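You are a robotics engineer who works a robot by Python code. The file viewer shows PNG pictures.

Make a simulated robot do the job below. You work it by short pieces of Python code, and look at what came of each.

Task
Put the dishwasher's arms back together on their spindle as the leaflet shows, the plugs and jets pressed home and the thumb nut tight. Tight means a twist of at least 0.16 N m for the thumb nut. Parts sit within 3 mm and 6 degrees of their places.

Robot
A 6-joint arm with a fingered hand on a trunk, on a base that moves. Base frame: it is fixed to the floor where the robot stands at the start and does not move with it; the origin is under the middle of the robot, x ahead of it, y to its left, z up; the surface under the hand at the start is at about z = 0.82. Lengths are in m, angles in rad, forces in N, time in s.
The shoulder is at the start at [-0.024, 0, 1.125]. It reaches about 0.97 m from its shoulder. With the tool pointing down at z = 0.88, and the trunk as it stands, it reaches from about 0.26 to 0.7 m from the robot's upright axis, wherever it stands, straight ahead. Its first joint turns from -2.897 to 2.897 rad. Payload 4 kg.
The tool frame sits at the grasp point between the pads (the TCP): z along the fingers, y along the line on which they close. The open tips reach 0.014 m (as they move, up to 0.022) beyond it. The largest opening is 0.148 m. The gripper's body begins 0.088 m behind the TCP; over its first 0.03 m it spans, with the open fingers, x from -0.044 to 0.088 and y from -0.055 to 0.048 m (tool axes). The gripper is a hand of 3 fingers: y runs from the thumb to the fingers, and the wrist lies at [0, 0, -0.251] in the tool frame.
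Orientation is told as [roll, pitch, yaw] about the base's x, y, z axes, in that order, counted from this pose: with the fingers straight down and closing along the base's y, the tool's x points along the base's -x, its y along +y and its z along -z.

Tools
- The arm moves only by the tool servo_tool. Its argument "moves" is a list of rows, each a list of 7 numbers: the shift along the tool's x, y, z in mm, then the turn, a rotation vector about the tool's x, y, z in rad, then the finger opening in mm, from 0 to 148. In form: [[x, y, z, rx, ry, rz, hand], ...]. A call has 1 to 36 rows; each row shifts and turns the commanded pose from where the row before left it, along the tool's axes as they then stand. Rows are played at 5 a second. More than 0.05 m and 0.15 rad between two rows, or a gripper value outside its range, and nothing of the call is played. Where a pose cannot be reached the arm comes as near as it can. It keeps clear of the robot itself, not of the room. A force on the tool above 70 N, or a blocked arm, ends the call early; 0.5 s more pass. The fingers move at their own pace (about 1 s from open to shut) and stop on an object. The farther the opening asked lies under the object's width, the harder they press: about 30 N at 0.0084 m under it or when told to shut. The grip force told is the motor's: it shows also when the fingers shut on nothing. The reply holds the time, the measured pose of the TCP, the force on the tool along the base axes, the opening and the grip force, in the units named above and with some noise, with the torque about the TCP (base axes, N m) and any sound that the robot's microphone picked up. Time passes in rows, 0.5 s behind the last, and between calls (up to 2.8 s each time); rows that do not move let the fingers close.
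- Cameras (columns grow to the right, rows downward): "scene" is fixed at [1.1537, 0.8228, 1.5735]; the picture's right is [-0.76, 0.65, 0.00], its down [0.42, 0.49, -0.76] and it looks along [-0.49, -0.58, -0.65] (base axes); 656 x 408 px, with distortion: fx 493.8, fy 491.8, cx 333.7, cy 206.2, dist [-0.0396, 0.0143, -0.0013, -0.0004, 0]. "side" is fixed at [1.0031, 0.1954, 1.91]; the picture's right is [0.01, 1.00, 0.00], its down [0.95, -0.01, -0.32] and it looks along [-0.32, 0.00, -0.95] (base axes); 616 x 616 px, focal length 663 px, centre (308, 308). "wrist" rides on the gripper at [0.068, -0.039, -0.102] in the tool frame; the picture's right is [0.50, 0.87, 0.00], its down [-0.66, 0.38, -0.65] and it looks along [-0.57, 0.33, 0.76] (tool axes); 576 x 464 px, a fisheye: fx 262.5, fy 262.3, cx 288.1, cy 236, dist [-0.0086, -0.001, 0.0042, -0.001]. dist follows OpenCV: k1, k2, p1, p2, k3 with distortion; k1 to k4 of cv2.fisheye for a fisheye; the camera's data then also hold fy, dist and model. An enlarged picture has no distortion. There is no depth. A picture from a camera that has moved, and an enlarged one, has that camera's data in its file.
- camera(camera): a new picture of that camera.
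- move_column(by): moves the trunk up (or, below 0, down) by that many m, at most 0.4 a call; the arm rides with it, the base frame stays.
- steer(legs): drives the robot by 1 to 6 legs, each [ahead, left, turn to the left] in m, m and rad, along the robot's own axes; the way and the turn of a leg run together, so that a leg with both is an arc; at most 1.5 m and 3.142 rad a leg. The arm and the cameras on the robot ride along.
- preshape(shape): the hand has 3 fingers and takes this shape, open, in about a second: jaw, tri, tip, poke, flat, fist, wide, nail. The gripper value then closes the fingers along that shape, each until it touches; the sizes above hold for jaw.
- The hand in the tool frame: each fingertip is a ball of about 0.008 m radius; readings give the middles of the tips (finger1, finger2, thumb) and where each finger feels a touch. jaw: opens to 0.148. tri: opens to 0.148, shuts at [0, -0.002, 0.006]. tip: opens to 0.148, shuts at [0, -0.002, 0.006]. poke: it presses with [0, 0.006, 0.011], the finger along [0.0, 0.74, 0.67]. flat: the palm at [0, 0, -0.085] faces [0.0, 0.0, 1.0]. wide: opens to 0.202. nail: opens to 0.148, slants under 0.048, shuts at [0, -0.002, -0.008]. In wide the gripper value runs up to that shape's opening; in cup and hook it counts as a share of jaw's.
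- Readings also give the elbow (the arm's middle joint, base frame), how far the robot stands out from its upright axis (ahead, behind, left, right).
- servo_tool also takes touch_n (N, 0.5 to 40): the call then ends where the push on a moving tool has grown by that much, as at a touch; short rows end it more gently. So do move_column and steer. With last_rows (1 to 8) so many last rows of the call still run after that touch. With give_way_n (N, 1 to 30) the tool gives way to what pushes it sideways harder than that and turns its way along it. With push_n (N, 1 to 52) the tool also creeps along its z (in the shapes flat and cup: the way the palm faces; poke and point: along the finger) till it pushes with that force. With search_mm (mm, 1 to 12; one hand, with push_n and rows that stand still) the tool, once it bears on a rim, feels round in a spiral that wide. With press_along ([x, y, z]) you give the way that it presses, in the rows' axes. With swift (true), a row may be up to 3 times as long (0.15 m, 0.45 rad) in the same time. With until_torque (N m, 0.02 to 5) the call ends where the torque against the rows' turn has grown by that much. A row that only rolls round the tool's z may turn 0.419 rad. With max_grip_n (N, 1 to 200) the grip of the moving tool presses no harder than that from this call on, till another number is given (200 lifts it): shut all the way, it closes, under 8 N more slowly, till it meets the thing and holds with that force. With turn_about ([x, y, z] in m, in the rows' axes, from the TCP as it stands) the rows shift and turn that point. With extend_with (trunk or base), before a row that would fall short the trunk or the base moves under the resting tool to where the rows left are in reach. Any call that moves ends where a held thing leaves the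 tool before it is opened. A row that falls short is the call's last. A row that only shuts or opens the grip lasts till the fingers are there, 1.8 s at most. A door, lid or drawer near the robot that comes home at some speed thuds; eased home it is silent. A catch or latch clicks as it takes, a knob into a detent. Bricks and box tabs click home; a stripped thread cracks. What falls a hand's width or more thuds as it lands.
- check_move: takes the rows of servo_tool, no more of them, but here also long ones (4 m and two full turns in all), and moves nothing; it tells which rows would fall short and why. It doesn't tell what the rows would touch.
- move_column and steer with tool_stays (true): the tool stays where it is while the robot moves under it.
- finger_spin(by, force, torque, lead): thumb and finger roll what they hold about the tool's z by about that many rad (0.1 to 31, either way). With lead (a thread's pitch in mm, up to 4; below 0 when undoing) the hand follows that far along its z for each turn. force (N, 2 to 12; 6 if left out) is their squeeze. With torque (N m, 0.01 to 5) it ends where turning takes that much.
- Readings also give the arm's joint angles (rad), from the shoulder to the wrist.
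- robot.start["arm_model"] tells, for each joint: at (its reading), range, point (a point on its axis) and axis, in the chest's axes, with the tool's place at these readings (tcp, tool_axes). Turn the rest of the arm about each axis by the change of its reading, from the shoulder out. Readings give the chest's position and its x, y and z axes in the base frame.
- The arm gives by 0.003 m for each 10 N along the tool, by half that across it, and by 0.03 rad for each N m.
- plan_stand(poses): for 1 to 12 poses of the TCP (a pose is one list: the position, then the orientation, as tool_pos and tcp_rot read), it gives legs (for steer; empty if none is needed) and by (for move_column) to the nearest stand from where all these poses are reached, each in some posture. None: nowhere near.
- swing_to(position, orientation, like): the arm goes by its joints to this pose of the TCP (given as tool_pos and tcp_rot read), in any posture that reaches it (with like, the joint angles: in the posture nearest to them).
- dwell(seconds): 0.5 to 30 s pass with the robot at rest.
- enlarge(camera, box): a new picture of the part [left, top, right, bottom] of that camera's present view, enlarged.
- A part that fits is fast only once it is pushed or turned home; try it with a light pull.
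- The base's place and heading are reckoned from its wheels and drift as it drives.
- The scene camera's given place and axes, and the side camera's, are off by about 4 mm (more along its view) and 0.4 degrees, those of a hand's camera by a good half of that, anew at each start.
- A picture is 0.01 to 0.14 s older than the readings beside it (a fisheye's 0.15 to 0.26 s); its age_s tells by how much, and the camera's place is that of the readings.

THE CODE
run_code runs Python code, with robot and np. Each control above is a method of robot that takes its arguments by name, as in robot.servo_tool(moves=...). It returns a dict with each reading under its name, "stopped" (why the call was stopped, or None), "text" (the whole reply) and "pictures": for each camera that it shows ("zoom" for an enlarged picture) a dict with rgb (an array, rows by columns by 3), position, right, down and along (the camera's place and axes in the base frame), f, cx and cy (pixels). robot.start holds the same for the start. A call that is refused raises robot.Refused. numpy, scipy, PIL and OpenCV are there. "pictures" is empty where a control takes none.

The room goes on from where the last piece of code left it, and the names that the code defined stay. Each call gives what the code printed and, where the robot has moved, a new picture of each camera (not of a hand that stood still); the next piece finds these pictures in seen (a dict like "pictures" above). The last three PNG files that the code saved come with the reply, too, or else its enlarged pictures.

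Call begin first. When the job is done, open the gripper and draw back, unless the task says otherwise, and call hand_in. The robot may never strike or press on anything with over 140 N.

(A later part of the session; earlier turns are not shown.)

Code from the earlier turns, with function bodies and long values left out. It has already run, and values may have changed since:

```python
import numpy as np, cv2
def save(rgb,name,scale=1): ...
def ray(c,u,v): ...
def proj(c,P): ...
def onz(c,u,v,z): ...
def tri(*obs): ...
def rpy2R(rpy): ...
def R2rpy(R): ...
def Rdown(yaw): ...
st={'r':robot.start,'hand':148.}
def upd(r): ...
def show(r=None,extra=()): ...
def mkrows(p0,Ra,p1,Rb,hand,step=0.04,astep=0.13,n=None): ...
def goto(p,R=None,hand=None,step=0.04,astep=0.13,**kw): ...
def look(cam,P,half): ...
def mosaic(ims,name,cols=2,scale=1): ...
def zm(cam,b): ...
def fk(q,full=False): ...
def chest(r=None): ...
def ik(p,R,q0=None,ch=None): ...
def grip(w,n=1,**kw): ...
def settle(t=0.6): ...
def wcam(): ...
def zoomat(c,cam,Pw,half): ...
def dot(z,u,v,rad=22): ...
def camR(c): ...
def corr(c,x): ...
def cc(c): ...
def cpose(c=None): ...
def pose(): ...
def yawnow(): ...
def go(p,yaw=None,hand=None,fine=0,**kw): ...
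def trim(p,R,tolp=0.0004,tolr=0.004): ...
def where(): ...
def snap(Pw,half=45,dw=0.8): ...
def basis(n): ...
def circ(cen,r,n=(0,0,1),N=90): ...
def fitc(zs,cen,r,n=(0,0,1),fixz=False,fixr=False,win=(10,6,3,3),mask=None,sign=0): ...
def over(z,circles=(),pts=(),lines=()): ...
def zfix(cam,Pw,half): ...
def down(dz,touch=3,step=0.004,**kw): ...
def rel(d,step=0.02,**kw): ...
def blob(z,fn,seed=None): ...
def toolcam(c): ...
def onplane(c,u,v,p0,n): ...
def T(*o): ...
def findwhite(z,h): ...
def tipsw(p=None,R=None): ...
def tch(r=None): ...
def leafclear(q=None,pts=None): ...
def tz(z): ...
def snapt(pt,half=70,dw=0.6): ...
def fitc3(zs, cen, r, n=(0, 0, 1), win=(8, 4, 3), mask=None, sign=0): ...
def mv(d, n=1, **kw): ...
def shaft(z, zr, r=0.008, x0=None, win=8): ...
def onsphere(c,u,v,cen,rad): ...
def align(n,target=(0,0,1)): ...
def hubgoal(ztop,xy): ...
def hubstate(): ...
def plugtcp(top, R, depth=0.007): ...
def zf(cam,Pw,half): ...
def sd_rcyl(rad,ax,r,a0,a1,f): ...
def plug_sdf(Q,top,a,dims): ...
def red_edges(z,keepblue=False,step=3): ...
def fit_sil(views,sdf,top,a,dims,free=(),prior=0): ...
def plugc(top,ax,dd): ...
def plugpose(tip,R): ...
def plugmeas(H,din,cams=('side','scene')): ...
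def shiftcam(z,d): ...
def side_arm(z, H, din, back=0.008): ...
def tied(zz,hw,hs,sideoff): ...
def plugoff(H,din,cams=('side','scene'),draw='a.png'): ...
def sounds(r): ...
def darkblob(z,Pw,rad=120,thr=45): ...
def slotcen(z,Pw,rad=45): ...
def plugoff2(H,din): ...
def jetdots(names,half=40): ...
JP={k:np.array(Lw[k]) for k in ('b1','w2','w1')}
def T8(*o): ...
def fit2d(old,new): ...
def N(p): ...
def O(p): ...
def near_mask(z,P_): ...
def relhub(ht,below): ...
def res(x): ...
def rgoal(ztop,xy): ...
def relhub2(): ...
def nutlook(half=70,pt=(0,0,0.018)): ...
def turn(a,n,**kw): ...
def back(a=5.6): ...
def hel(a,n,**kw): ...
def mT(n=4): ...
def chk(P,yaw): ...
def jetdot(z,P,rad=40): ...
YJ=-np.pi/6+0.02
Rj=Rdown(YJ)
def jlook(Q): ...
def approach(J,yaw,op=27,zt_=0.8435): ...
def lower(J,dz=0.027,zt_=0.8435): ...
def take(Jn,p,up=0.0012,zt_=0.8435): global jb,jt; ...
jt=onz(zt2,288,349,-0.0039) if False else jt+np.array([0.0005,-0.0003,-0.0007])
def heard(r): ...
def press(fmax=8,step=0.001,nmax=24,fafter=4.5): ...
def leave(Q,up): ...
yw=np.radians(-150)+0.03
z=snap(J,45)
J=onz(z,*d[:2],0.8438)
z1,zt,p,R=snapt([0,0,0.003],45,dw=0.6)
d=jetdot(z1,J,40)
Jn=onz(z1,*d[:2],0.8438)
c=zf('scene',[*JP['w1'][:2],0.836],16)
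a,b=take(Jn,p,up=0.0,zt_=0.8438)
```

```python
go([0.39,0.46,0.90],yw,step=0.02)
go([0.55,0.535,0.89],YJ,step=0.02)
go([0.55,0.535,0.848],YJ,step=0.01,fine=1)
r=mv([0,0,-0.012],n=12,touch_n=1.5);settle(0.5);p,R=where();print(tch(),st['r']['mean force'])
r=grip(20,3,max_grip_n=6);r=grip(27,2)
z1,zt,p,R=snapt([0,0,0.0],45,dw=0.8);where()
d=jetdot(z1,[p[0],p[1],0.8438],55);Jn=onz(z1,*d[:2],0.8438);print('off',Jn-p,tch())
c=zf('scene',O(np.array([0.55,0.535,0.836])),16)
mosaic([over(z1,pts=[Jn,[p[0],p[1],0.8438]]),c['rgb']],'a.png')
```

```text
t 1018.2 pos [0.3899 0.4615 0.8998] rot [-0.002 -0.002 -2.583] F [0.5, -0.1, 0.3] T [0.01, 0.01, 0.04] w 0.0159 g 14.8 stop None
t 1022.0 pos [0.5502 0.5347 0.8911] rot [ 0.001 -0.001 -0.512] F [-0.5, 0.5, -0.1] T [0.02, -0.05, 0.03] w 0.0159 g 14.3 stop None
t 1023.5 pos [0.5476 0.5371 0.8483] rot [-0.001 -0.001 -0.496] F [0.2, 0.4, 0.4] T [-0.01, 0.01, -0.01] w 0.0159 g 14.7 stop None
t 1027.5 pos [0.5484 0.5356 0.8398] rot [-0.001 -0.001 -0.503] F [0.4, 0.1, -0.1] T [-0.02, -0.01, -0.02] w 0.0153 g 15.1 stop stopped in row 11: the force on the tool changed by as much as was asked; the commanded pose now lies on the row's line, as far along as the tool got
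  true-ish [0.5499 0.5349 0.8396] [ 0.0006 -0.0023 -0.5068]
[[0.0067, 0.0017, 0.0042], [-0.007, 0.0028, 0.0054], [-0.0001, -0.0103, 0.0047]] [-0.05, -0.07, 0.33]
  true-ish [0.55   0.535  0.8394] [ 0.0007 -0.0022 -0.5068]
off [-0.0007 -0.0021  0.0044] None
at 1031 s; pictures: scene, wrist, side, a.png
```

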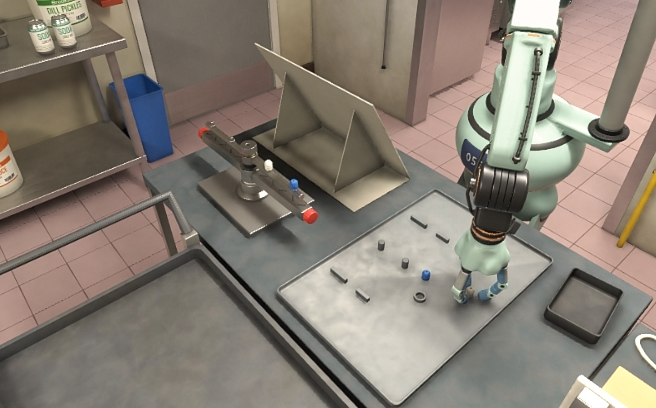

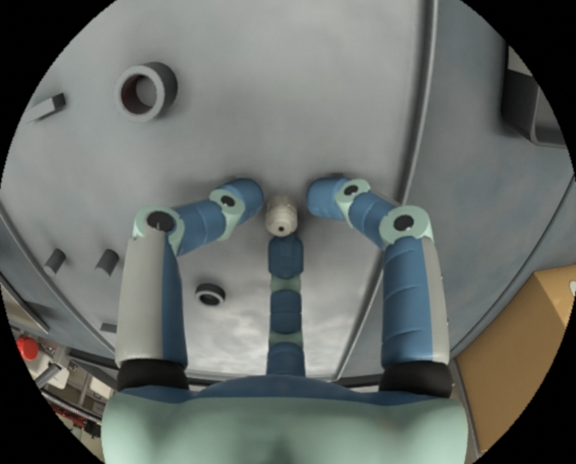

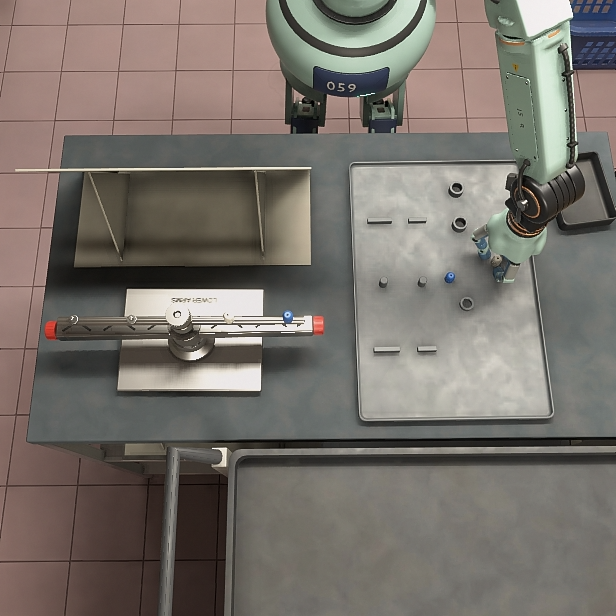

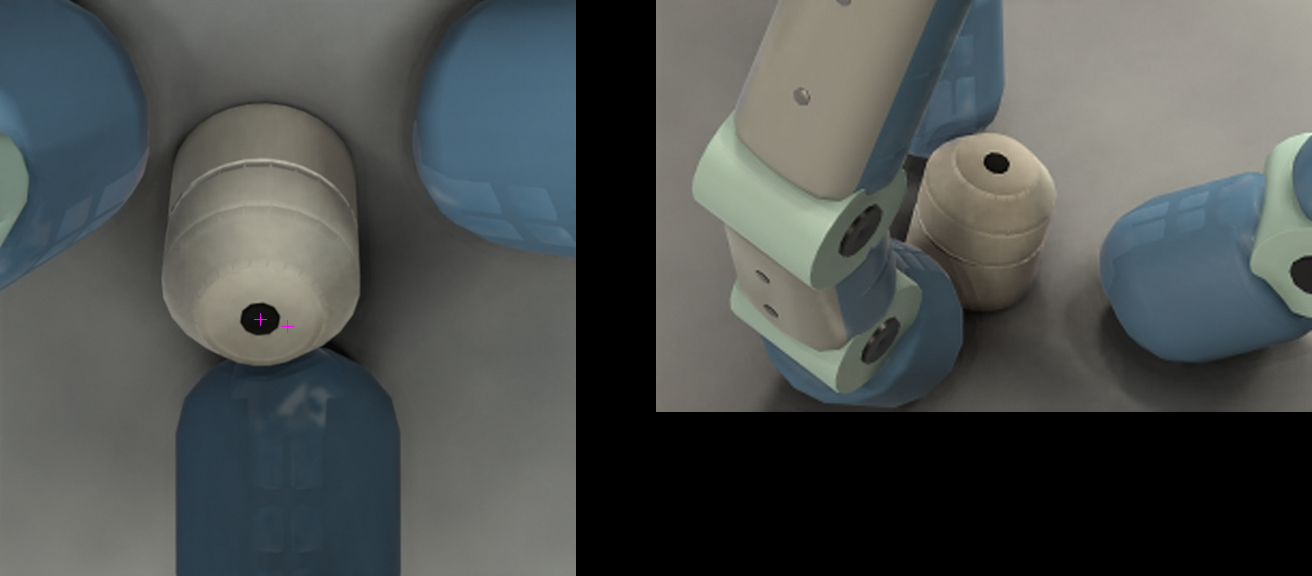

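```python
mv([(Jn[0]-p[0]),(Jn[1]-p[1]),0.0008])
z1,zt,p,R=snapt([0,0,0.0],45,dw=0.6);where()
d=jetdot(z1,[p[0],p[1],0.8438],55);Jn=onz(z1,*d[:2],0.8438);print('off',Jn-p,tch())
a,b=take(Jn,p,up=0.0,zt_=0.8438)
mosaic([a,b],'a.png')
```

```text
t 1031.6 pos [0.5487 0.5326 0.8404] rot [ 0.001 -0.001 -0.503] F [0.1, 0.4, 0.4] T [0.01, 0.01, -0.02] w 0.0262 g 0.1 stop None
  true-ish [0.55   0.5317 0.84  ] [ 0.0014 -0.0024 -0.5054]
off [-0.0011  0.0001  0.0038] None
t 1032.7 pos [0.5478 0.5336 0.8406] rot [ 0.001 -0.001 -0.503] F [-0.7, -0.1, 0.5] T [0.03, -0.02, 0.03] w 0.0262 g 0.0 stop None
t 1035.2 pos [0.5477 0.5336 0.8405] rot [ 0.001 -0.001 -0.503] F [0.4, 1.1, 0.3] T [-0.01, -0.02, -0.01] w 0.012 g 14.9 stop None
   touch [[0.0071, 0.0039, 0.0047], [-0.0083, 0.0054, 0.005], [0.0002, -0.0067, 0.0053]]
   fingertips [[0.0108, 0.0064, 0.0051], [-0.0129, 0.0065, 0.0051], [-0.0005, -0.0115, 0.0047]]
t 1037.4 pos [0.5476 0.5333 0.8702] rot [ 0.001 -0.001 -0.503] F [0.4, 0.5, -0.3] T [0.01, 0.05, 0.0] w 0.0119 g 15.2 stop None
[[0.0074, 0.0035, 0.0062], [-0.0077, 0.0048, 0.0045], [-0.0002, -0.0072, 0.0054]] 0.0115
jt [-0.0008  0.0007 -0.0034] (np.float64(288.76528599605524), np.float64(351.0907297830375), np.int32(1014))
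at 1038 s; pictures: scene, wrist, side, a.png
```

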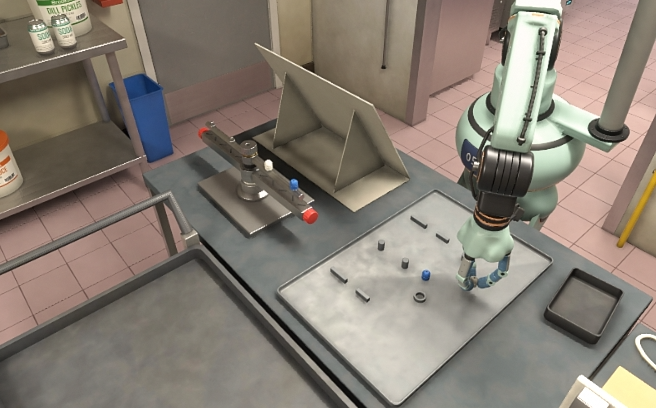

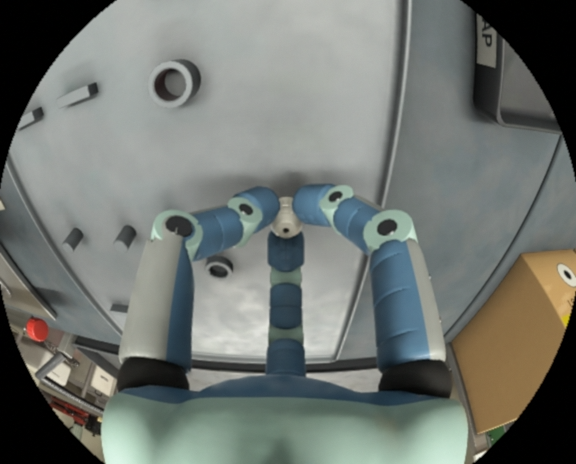

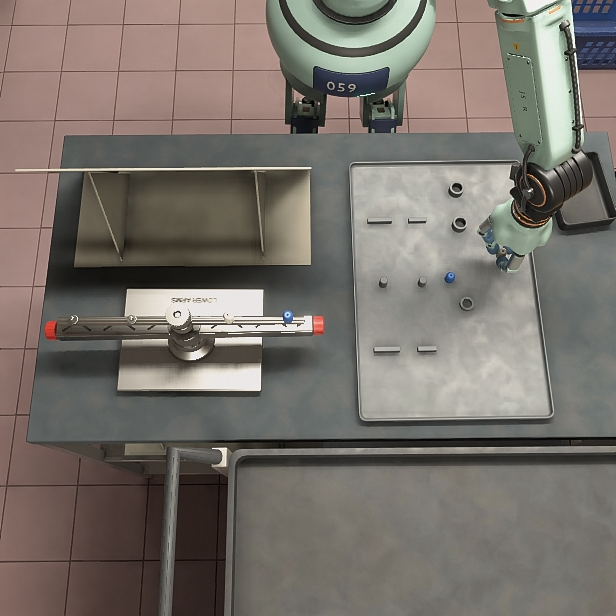

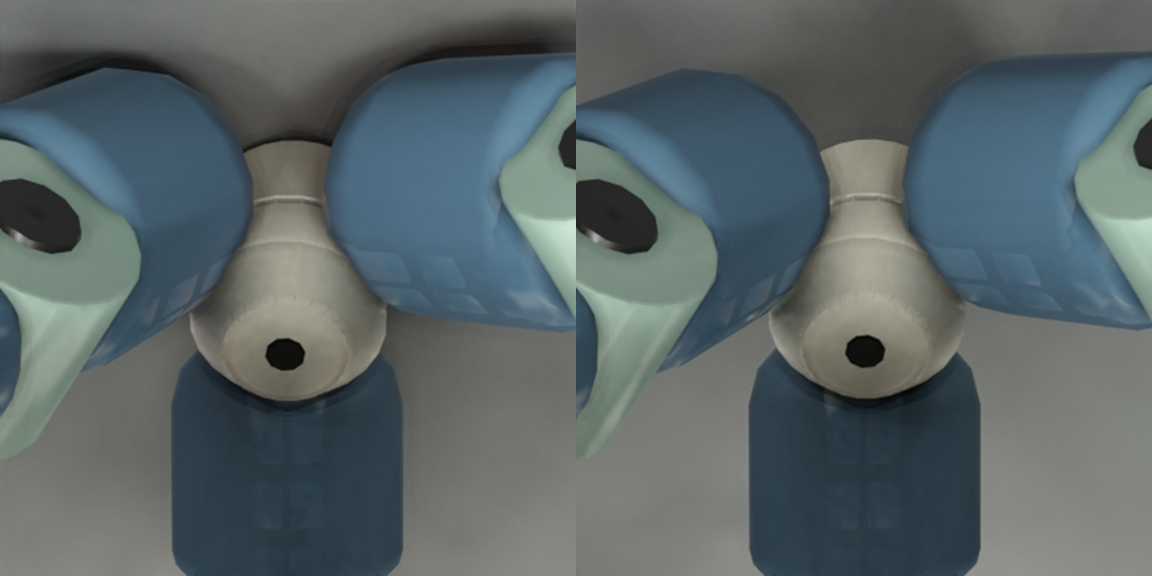

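```python
jt=jt+np.array([0.0005,-0.0003,-0.0007]);jb=jt+[0.0002,0.0004,0.02]
go([0.56,0.52,0.93],YJ,step=0.02)
go([0.70,0.40,1.03],YJ,step=0.03)
r=upd(robot.steer(legs=[[0,-0.155,0]]));show(r,['robot x, y, heading','stands out'])
settle(0.8);where();print(leafclear())
go([0.704,0.10,1.03],YJ,step=0.03)
Q=np.array([0.7055,-0.067,0.952])
go([Q[0],Q[1],1.02],YJ,step=0.03)
go([Q[0],Q[1],0.997],YJ,fine=1,step=0.01)
zb=snap(Q,45);where();print(leafclear())
c=zf('scene',O(Q+[0,0,0.012]),20)
mosaic([over(zb,[[*Q[:2],0.9435,0.007]],pts=[Q]),c['rgb']],'a.png')
```

```text
t 1039.2 pos [0.56   0.5198 0.9314] rot [-0.004 -0.002 -0.505] F [-0.8, 0.6, 0.4] T [0.01, -0.03, 0.01] w 0.0115 g 15.2 stop None
t 1041.0 pos [0.6972 0.4    1.0291] rot [ 0.005  0.002 -0.503] F [0.1, 0.5, 0.0] T [0.01, 0.02, -0.02] w 0.0115 g 14.6 stop None
t 1043.1 pos [0.6973 0.2532 1.0288] rot [ 0.002  0.    -0.496] F [-0.2, -0.2, 0.1] T [-0.03, 0.01, 0.01] w 0.0118 g 15.0 stop None
   robot x, y, heading [0.1138, 0.1255, 0.016]
   stands out [0.643, 0.276, 0.331, 0.26]
  true-ish [0.6961 0.2508 1.0293] [ 0.0045  0.0015 -0.4974]
[0.314 0.244]
t 1045.7 pos [0.7031 0.1009 1.0291] rot [-0.004 -0.004 -0.503] F [0.2, 0.1, 0.2] T [0.0, 0.01, 0.0] w 0.0118 g 15.1 stop None
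t 1047.3 pos [ 0.7064 -0.0672  1.0213] rot [ 0.003  0.001 -0.503] F [-0.3, 0.1, -0.4] T [0.03, 0.02, -0.04] w 0.0124 g 15.3 stop None
t 1048.3 pos [ 0.7047 -0.0667  0.9983] rot [ 0.002 -0.001 -0.503] F [0.6, 0.1, 0.5] T [-0.01, 0.04, 0.0] w 0.0117 g 15.4 stop None
  true-ish [ 0.7062 -0.0666  0.9962] [ 0.0011  0.0003 -0.5048]
[0.284 0.218]
at 1050 s; pictures: scene, wrist, side, a.png
```

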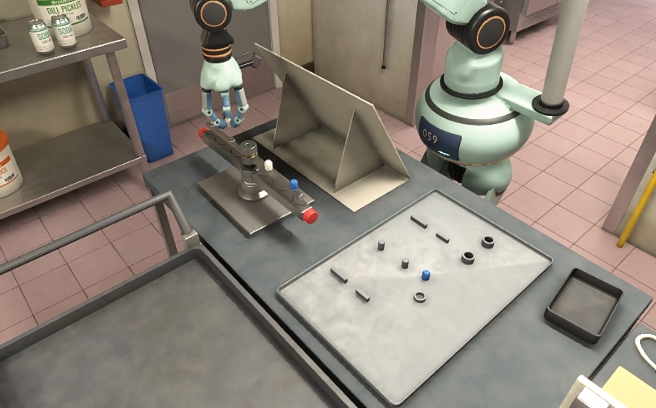

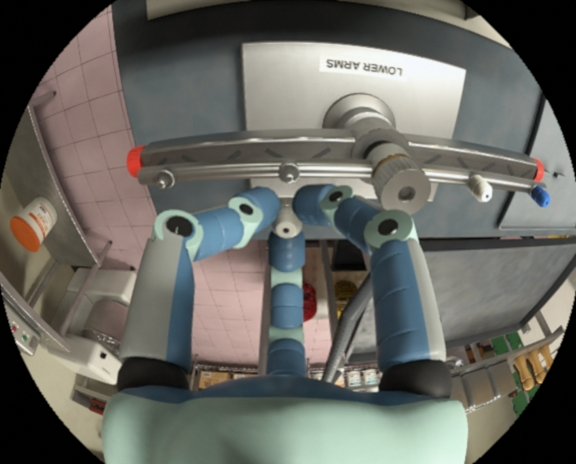

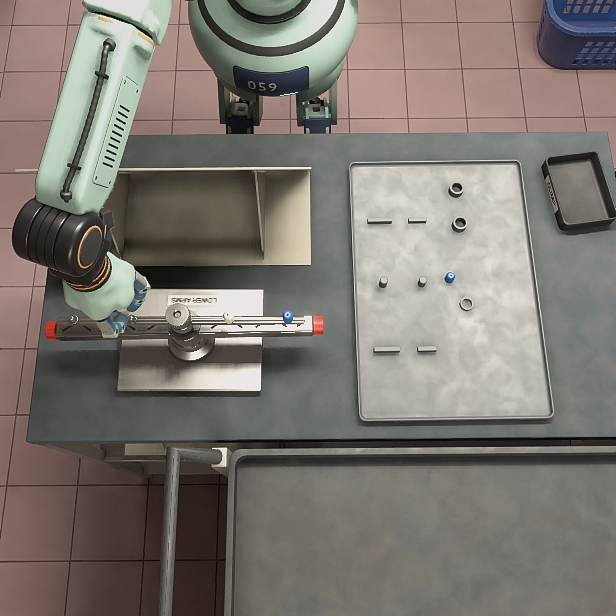

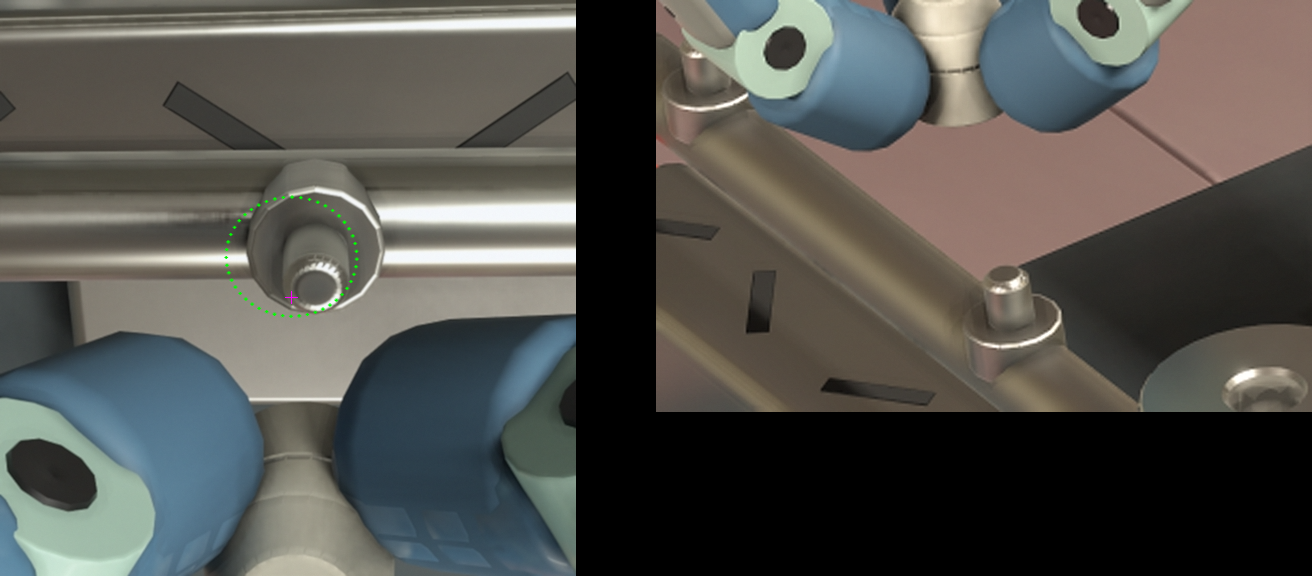

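```python
Qs=Q.copy()
Q=onz(zb,315,287,0.952);print(Q,Q-Qs)
tgt=Q+[0,0,0.005]-Rj@jb;print(tgt)
go(tgt,YJ,fine=1,step=0.006)
a=jlook(Qs)
mosaic(a,'a.png')
```

```text
[ 0.7044 -0.0645  0.952 ] [-0.0011  0.0025  0.    ]
[ 0.7039 -0.0651  0.9729]
t 1051.2 pos [ 0.7036 -0.064   0.9727] rot [ 0.002 -0.001 -0.503] F [-0.4, 0.2, 0.0] T [0.04, -0.01, 0.02] w 0.0115 g 15.1 stop None
p [ 0.7038 -0.0644  0.9718] jet bottom [ 0.7043 -0.0637  0.956 ] F [0.16, 0.02, -0.17] w 0.0115
at 1053 s; pictures: scene, wrist, side, a.png
```

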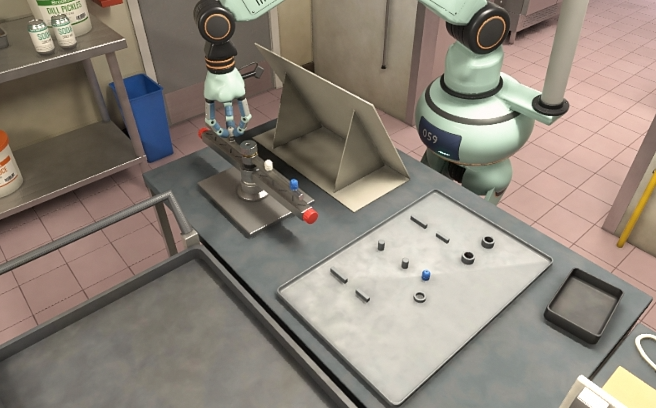

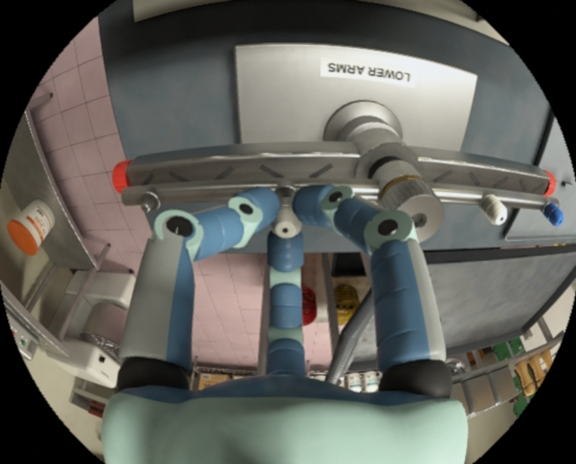

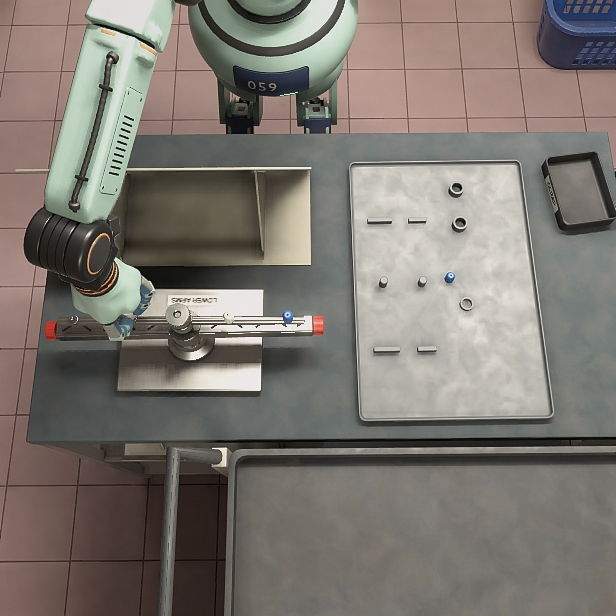

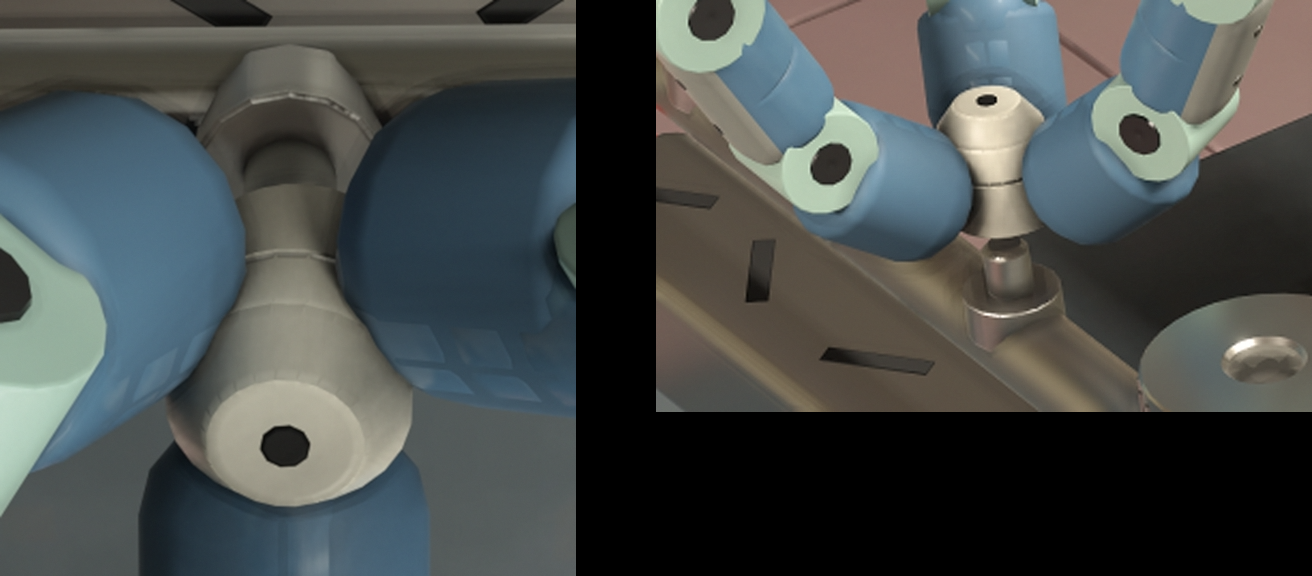

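```python
r=mv([0.0002,0,-0.0105],n=11,touch_n=2.5);print(sounds(r))
b=jlook(Qs)
mosaic(b,'a.png')
```

```text
t 1055.3 pos [ 0.7018 -0.0646  0.9621] rot [ 0.001 -0.002 -0.505] F [0.6, -2.9, 0.3] T [-0.06, 0.0, 0.03] w 0.0115 g 15.1 stop None
None
p [ 0.702  -0.0653  0.9627] jet bottom [ 0.7025 -0.0647  0.9469] F [0.07, -1.93, 0.51] w 0.0115
at 1056 s; pictures: scene, wrist, side, a.png
```

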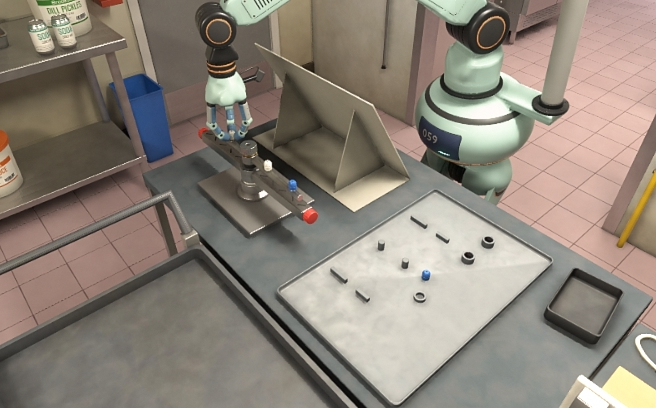

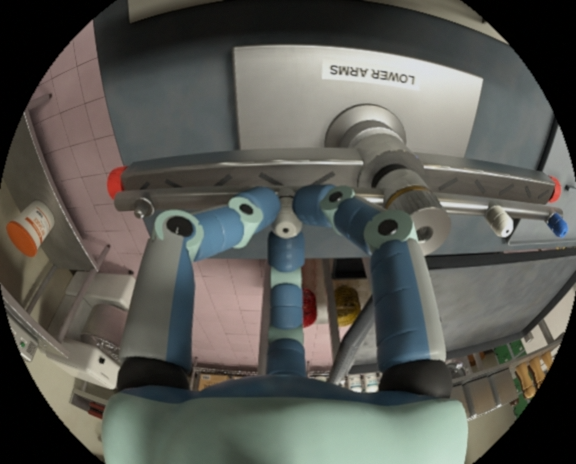

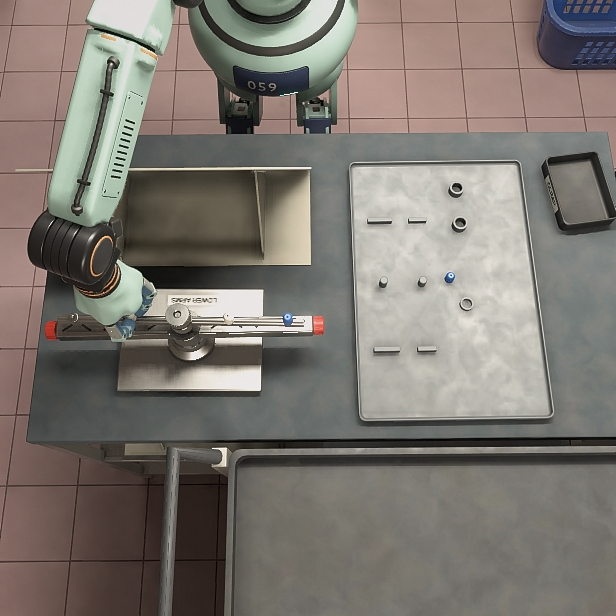

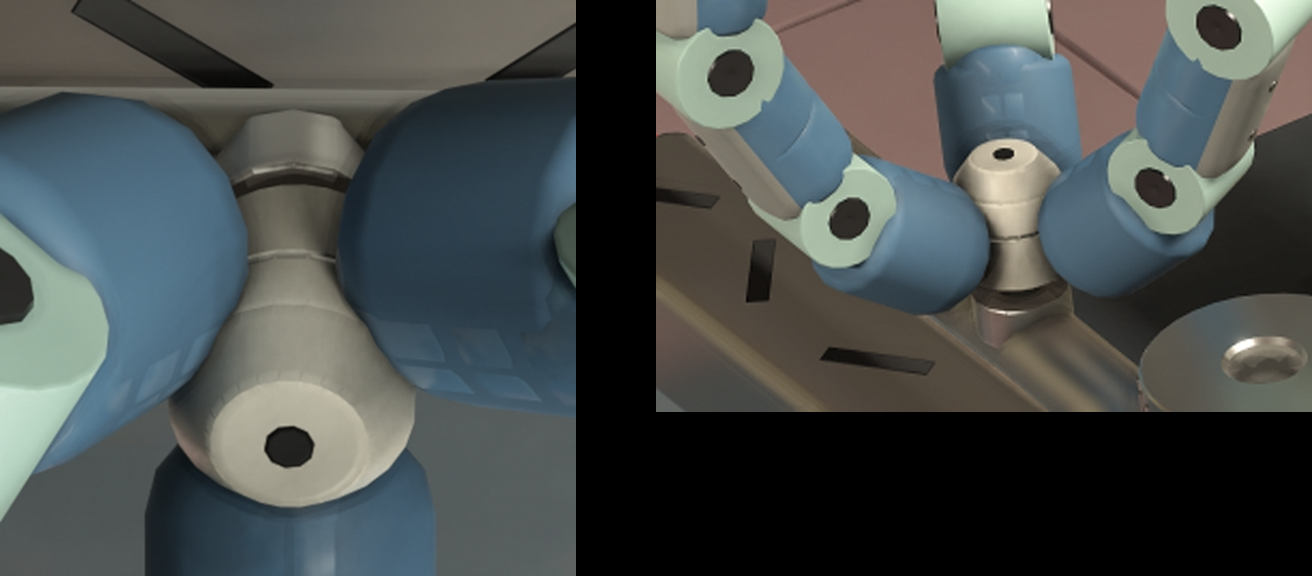

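```python
mv([0.0005,-0.0007,0])
sn,tot=press(fmax=9,step=0.001,fafter=4.5);print(sn,tot)
b=jlook(Qs)
mosaic(b,'a.png')
```

```text
t 1056.3 pos [ 0.701  -0.0645  0.962 ] rot [ 0.001  0.    -0.503] F [0.3, -0.1, 0.6] T [0.0, -0.03, -0.04] w 0.0115 g 14.9 stop None
0 [ 0.7029 -0.0652  0.9608] [-0.02, 0.28, -0.36] 0.0115 None
1 [ 0.7027 -0.0644  0.96  ] [0.29, 0.3, 0.21] 0.0117 None
2 [ 0.7028 -0.0654  0.9581] [-0.27, 0.05, 0.07] 0.0117 None
3 [ 0.7024 -0.0661  0.9576] [0.17, -0.09, 0.67] 0.012 None
4 [ 0.7029 -0.0658  0.9572] [0.06, -0.57, 1.15] 0.012 None
   SOUND ['heard: snap']
5 [ 0.7029 -0.0661  0.9546] [0.12, -1.59, 2.36] 0.0121 None
6 [ 0.7038 -0.0667  0.9548] [-0.16, -2.56, 3.89] 0.013 None
7 [ 0.7038 -0.0667  0.9549] [0.05, -2.62, 3.72] 0.012 None
8 [ 0.7041 -0.0669  0.9543] [-0.68, -3.07, 6.37] 0.012 None
True 0.009000000000000001
p [ 0.7041 -0.0669  0.9543] jet bottom [ 0.7046 -0.0663  0.9385] F [-0.18, -2.64, 6.11] w 0.012
at 1066 s; pictures: scene, wrist, side, a.png
```

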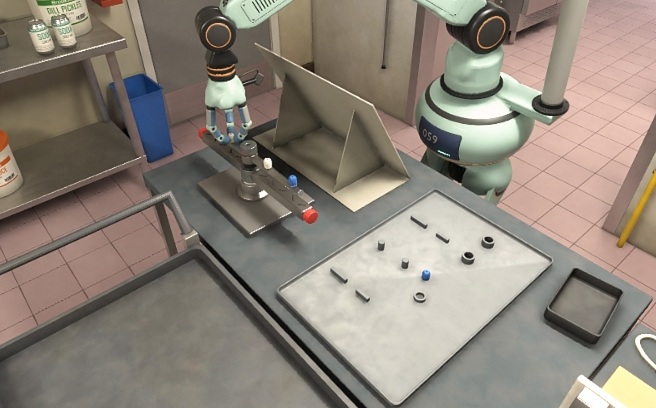

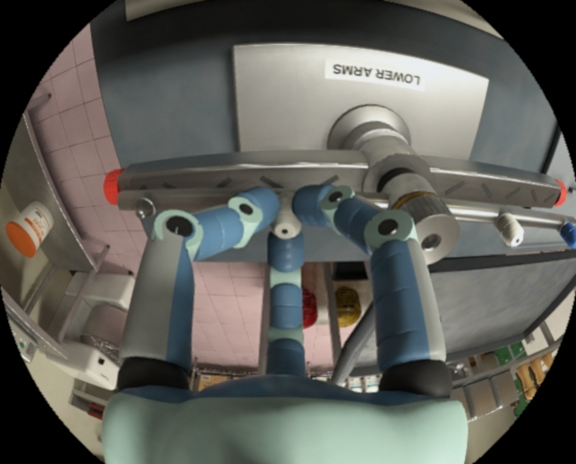

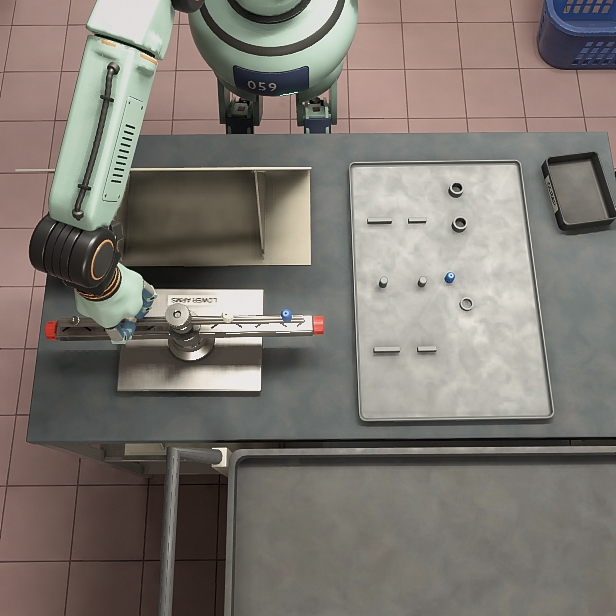

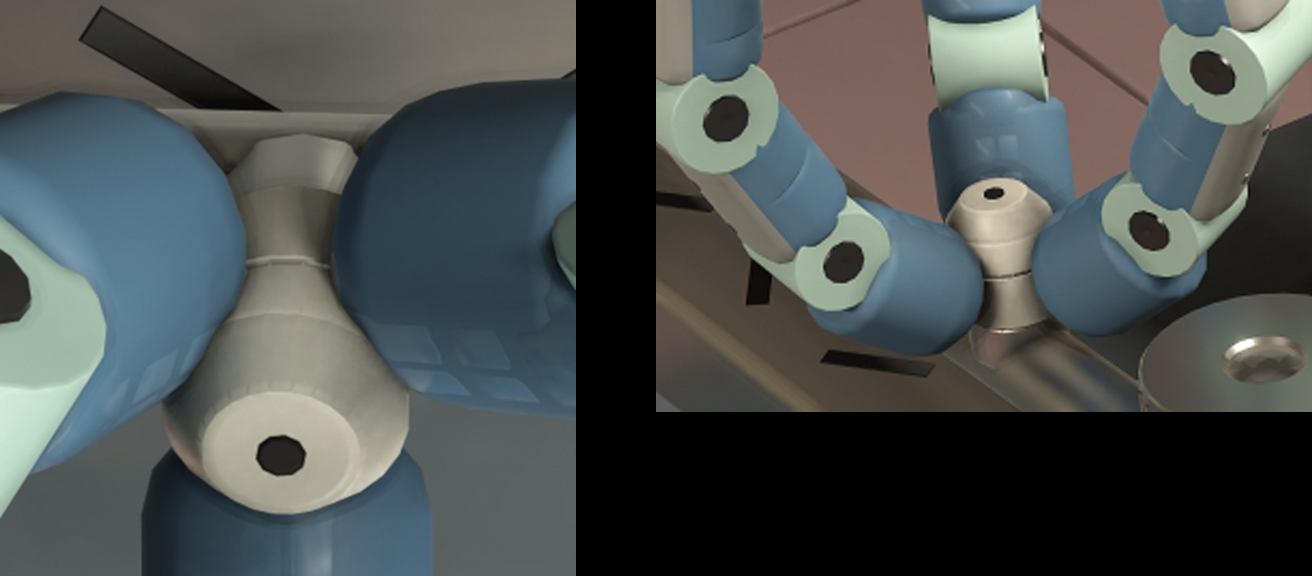

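```python
leave(Qs,0.0062)
```

```text
t 1068.1 pos [ 0.7007 -0.0648  0.958 ] rot [-0.001  0.    -0.503] F [0.3, -0.4, -0.7] T [-0.05, 0.02, -0.01] w 0.012 g 14.6 stop None
[-0.04, -0.47, 0.23]
  true-ish [ 0.703  -0.066   0.9575] [-0.0001 -0.0002 -0.5028]
t 1072.0 pos [ 0.7026 -0.0656  0.994 ] rot [ 0.001  0.    -0.503] F [-0.1, 1.1, -0.2] T [-0.02, -0.02, 0.0] w 0.0276 g 0.0 stop None
at 1073 s; pictures: scene, wrist, side, a.png
```

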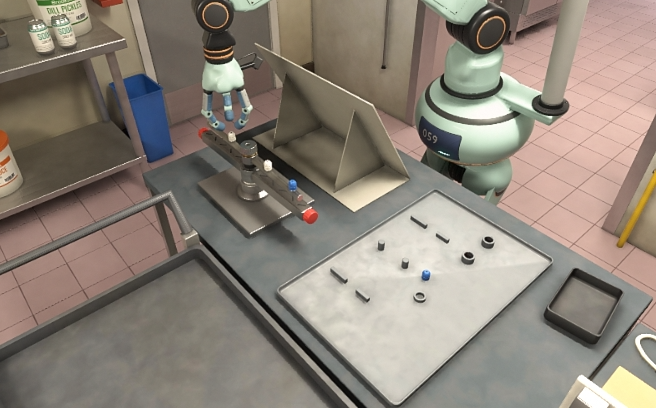

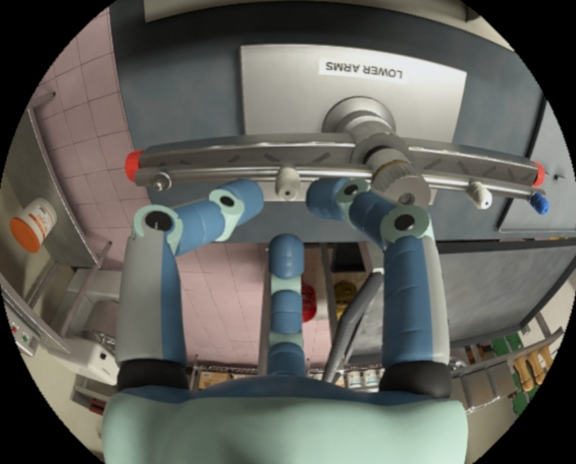

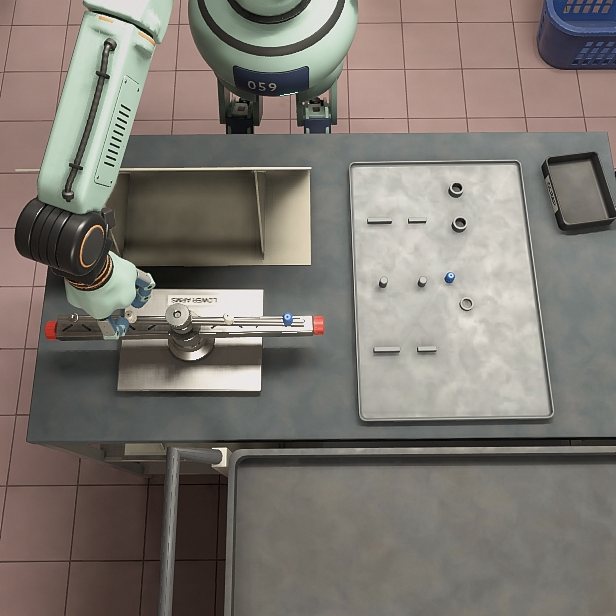

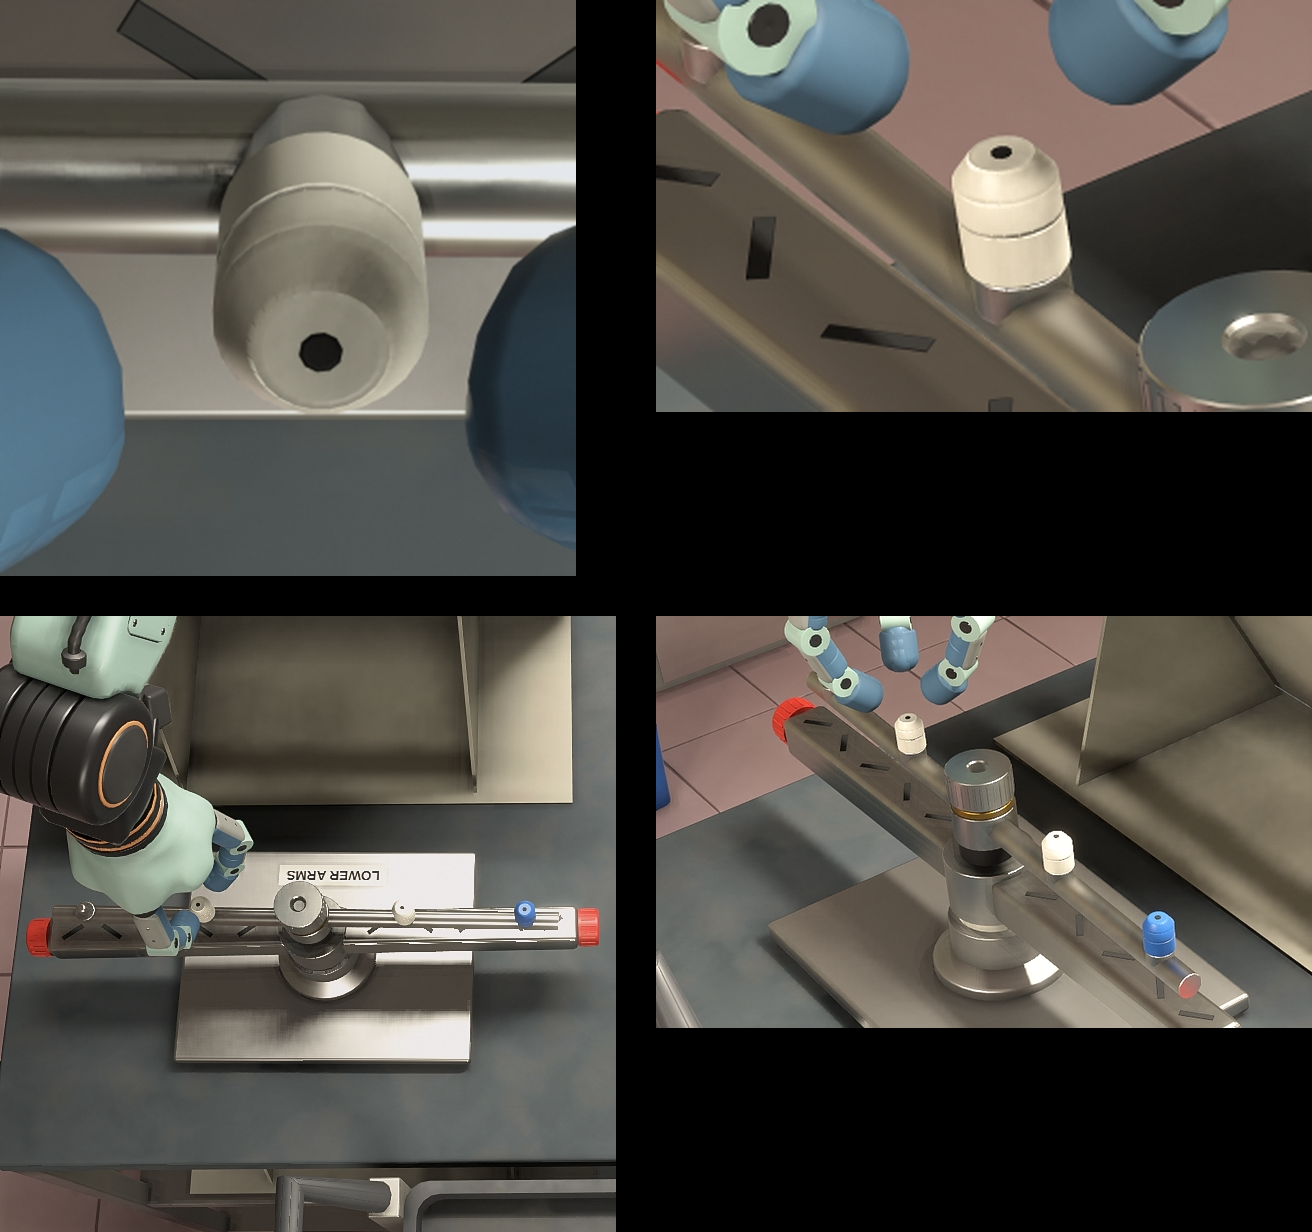

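```python
p,R=pose()
go([p[0],p[1],1.03],YJ)
go([0.70,0.15,1.03],YJ)
go([0.68,0.36,1.02],YJ)
J=N(JP['b1'])+[-0.002,0.0025,0];J[2]=0.8435
go([J[0]+0.02,J[1],0.94],YJ)
go([J[0],J[1],0.895],YJ,hand=27,fine=1)
z=snap(J,45);d=jetdot(z,J,70);J=onz(z,*d[:2],0.8438);print(J,d)
save(over(z,pts=[J]),'a.png')
```

```text
t 1073.4 pos [ 0.7023 -0.0633  1.0292] rot [ 0.001  0.    -0.493] F [-0.3, -0.3, 0.1] T [0.02, 0.02, -0.03] w 0.0276 g 0.1 stop None
t 1075.0 pos [0.6989 0.1483 1.0282] rot [-0.002  0.005 -0.506] F [0.0, 0.1, 0.2] T [-0.03, -0.01, 0.0] w 0.0276 g 0.0 stop None
t 1076.6 pos [0.679  0.3615 1.0224] rot [ 0.003  0.003 -0.504] F [0.3, 0.0, 0.3] T [0.0, -0.02, 0.03] w 0.0276 g 0.0 stop None
t 1077.9 pos [0.6007 0.4538 0.9379] rot [ 0.003 -0.003 -0.504] F [0.0, -0.5, 1.4] T [-0.02, -0.03, 0.03] w 0.0276 g 0.1 stop None
t 1078.8 pos [0.579  0.4527 0.8963] rot [-0.006 -0.005 -0.505] F [-0.3, -0.2, 1.0] T [-0.03, 0.0, -0.04] w 0.0281 g 0.1 stop None
[0.5808 0.4509 0.8438] (np.float64(264.3170731707317), np.float64(297.75447154471544), np.int32(615))
at 1081 s; pictures: scene, wrist, side, a.png
```

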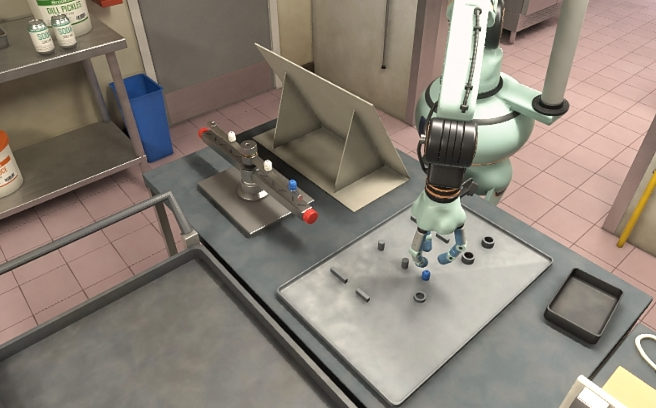

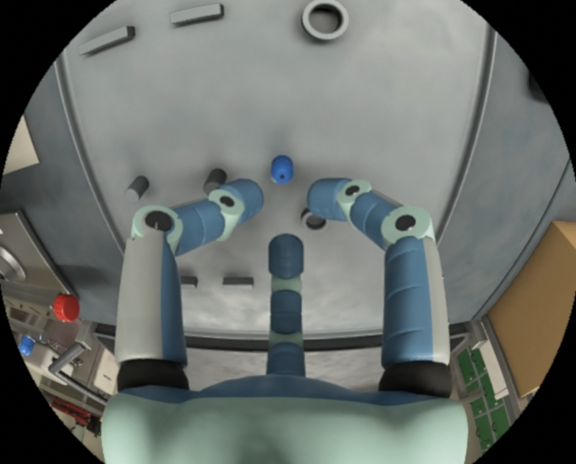

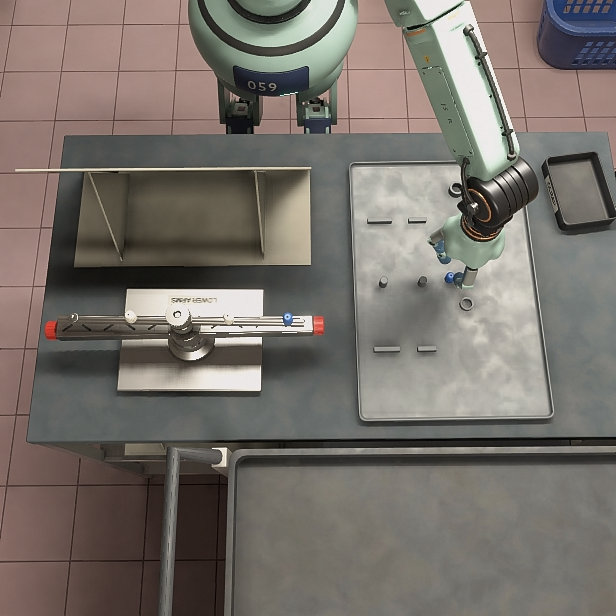

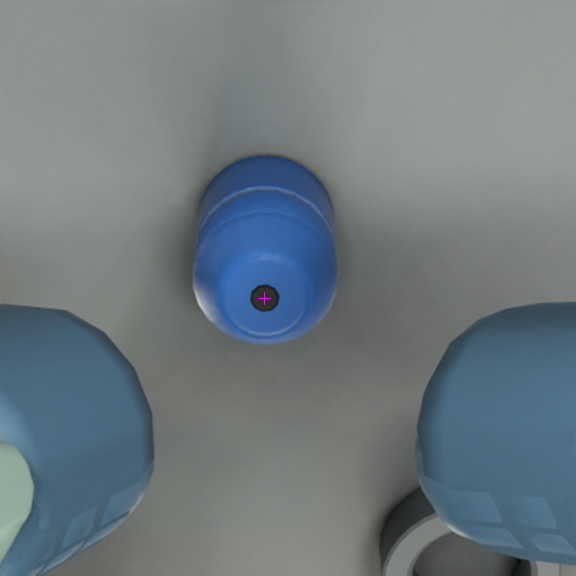

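```python
J,z=approach(J,YJ,zt_=0.8438)
Jn,p,im=lower(J,zt_=0.8438)
mosaic([over(z,pts=[J]),im],'a.png')
```

```text
t 1081.4 pos [0.5806 0.4526 0.8834] rot [-0.004  0.    -0.508] F [0.1, 0.4, -0.4] T [-0.02, -0.03, 0.0] w 0.0281 g 0.1 stop None
J [0.5817 0.4522 0.8438] (np.float64(305.98401420959146), np.float64(305.17495559502663), np.int32(1126))
t 1084.2 pos [0.5814 0.4528 0.8616] rot [ 0.005 -0.002 -0.499] F [0.7, -0.1, -1.0] T [0.02, -0.01, -0.01] w 0.0281 g 0.1 stop None
  true-ish [0.5808 0.4516 0.8618] [-0.0034  0.0014 -0.4995]
J [0.5817 0.4512 0.8438] (np.float64(275.95838287752673), np.float64(293.15933412604045), np.int32(841))
t 1086.4 pos [0.5812 0.4515 0.8625] rot [-0.005  0.001 -0.497] F [0.0, 0.9, 0.3] T [0.0, -0.05, 0.0] w 0.0281 g 0.1 stop None
t 1089.5 pos [0.5805 0.4525 0.8394] rot [-0.004  0.001 -0.497] F [0.5, -0.9, 1.2] T [0.02, -0.01, -0.03] w 0.028 g 0.0 stop stopped in row 13: the force on the tool changed by as much as was asked; the commanded pose now lies on the row's line, as far along as the tool got
  true-ish [0.581  0.4508 0.8395] [-0.0021  0.0007 -0.4992]
[[0.0177, 0.0098, 0.015], None, None] [0.36, -0.11, 1.53]
J [0.5818 0.4513 0.8438] off [0.0008 0.0005 0.0043]
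at 1090 s; pictures: scene, wrist, side, a.png
```

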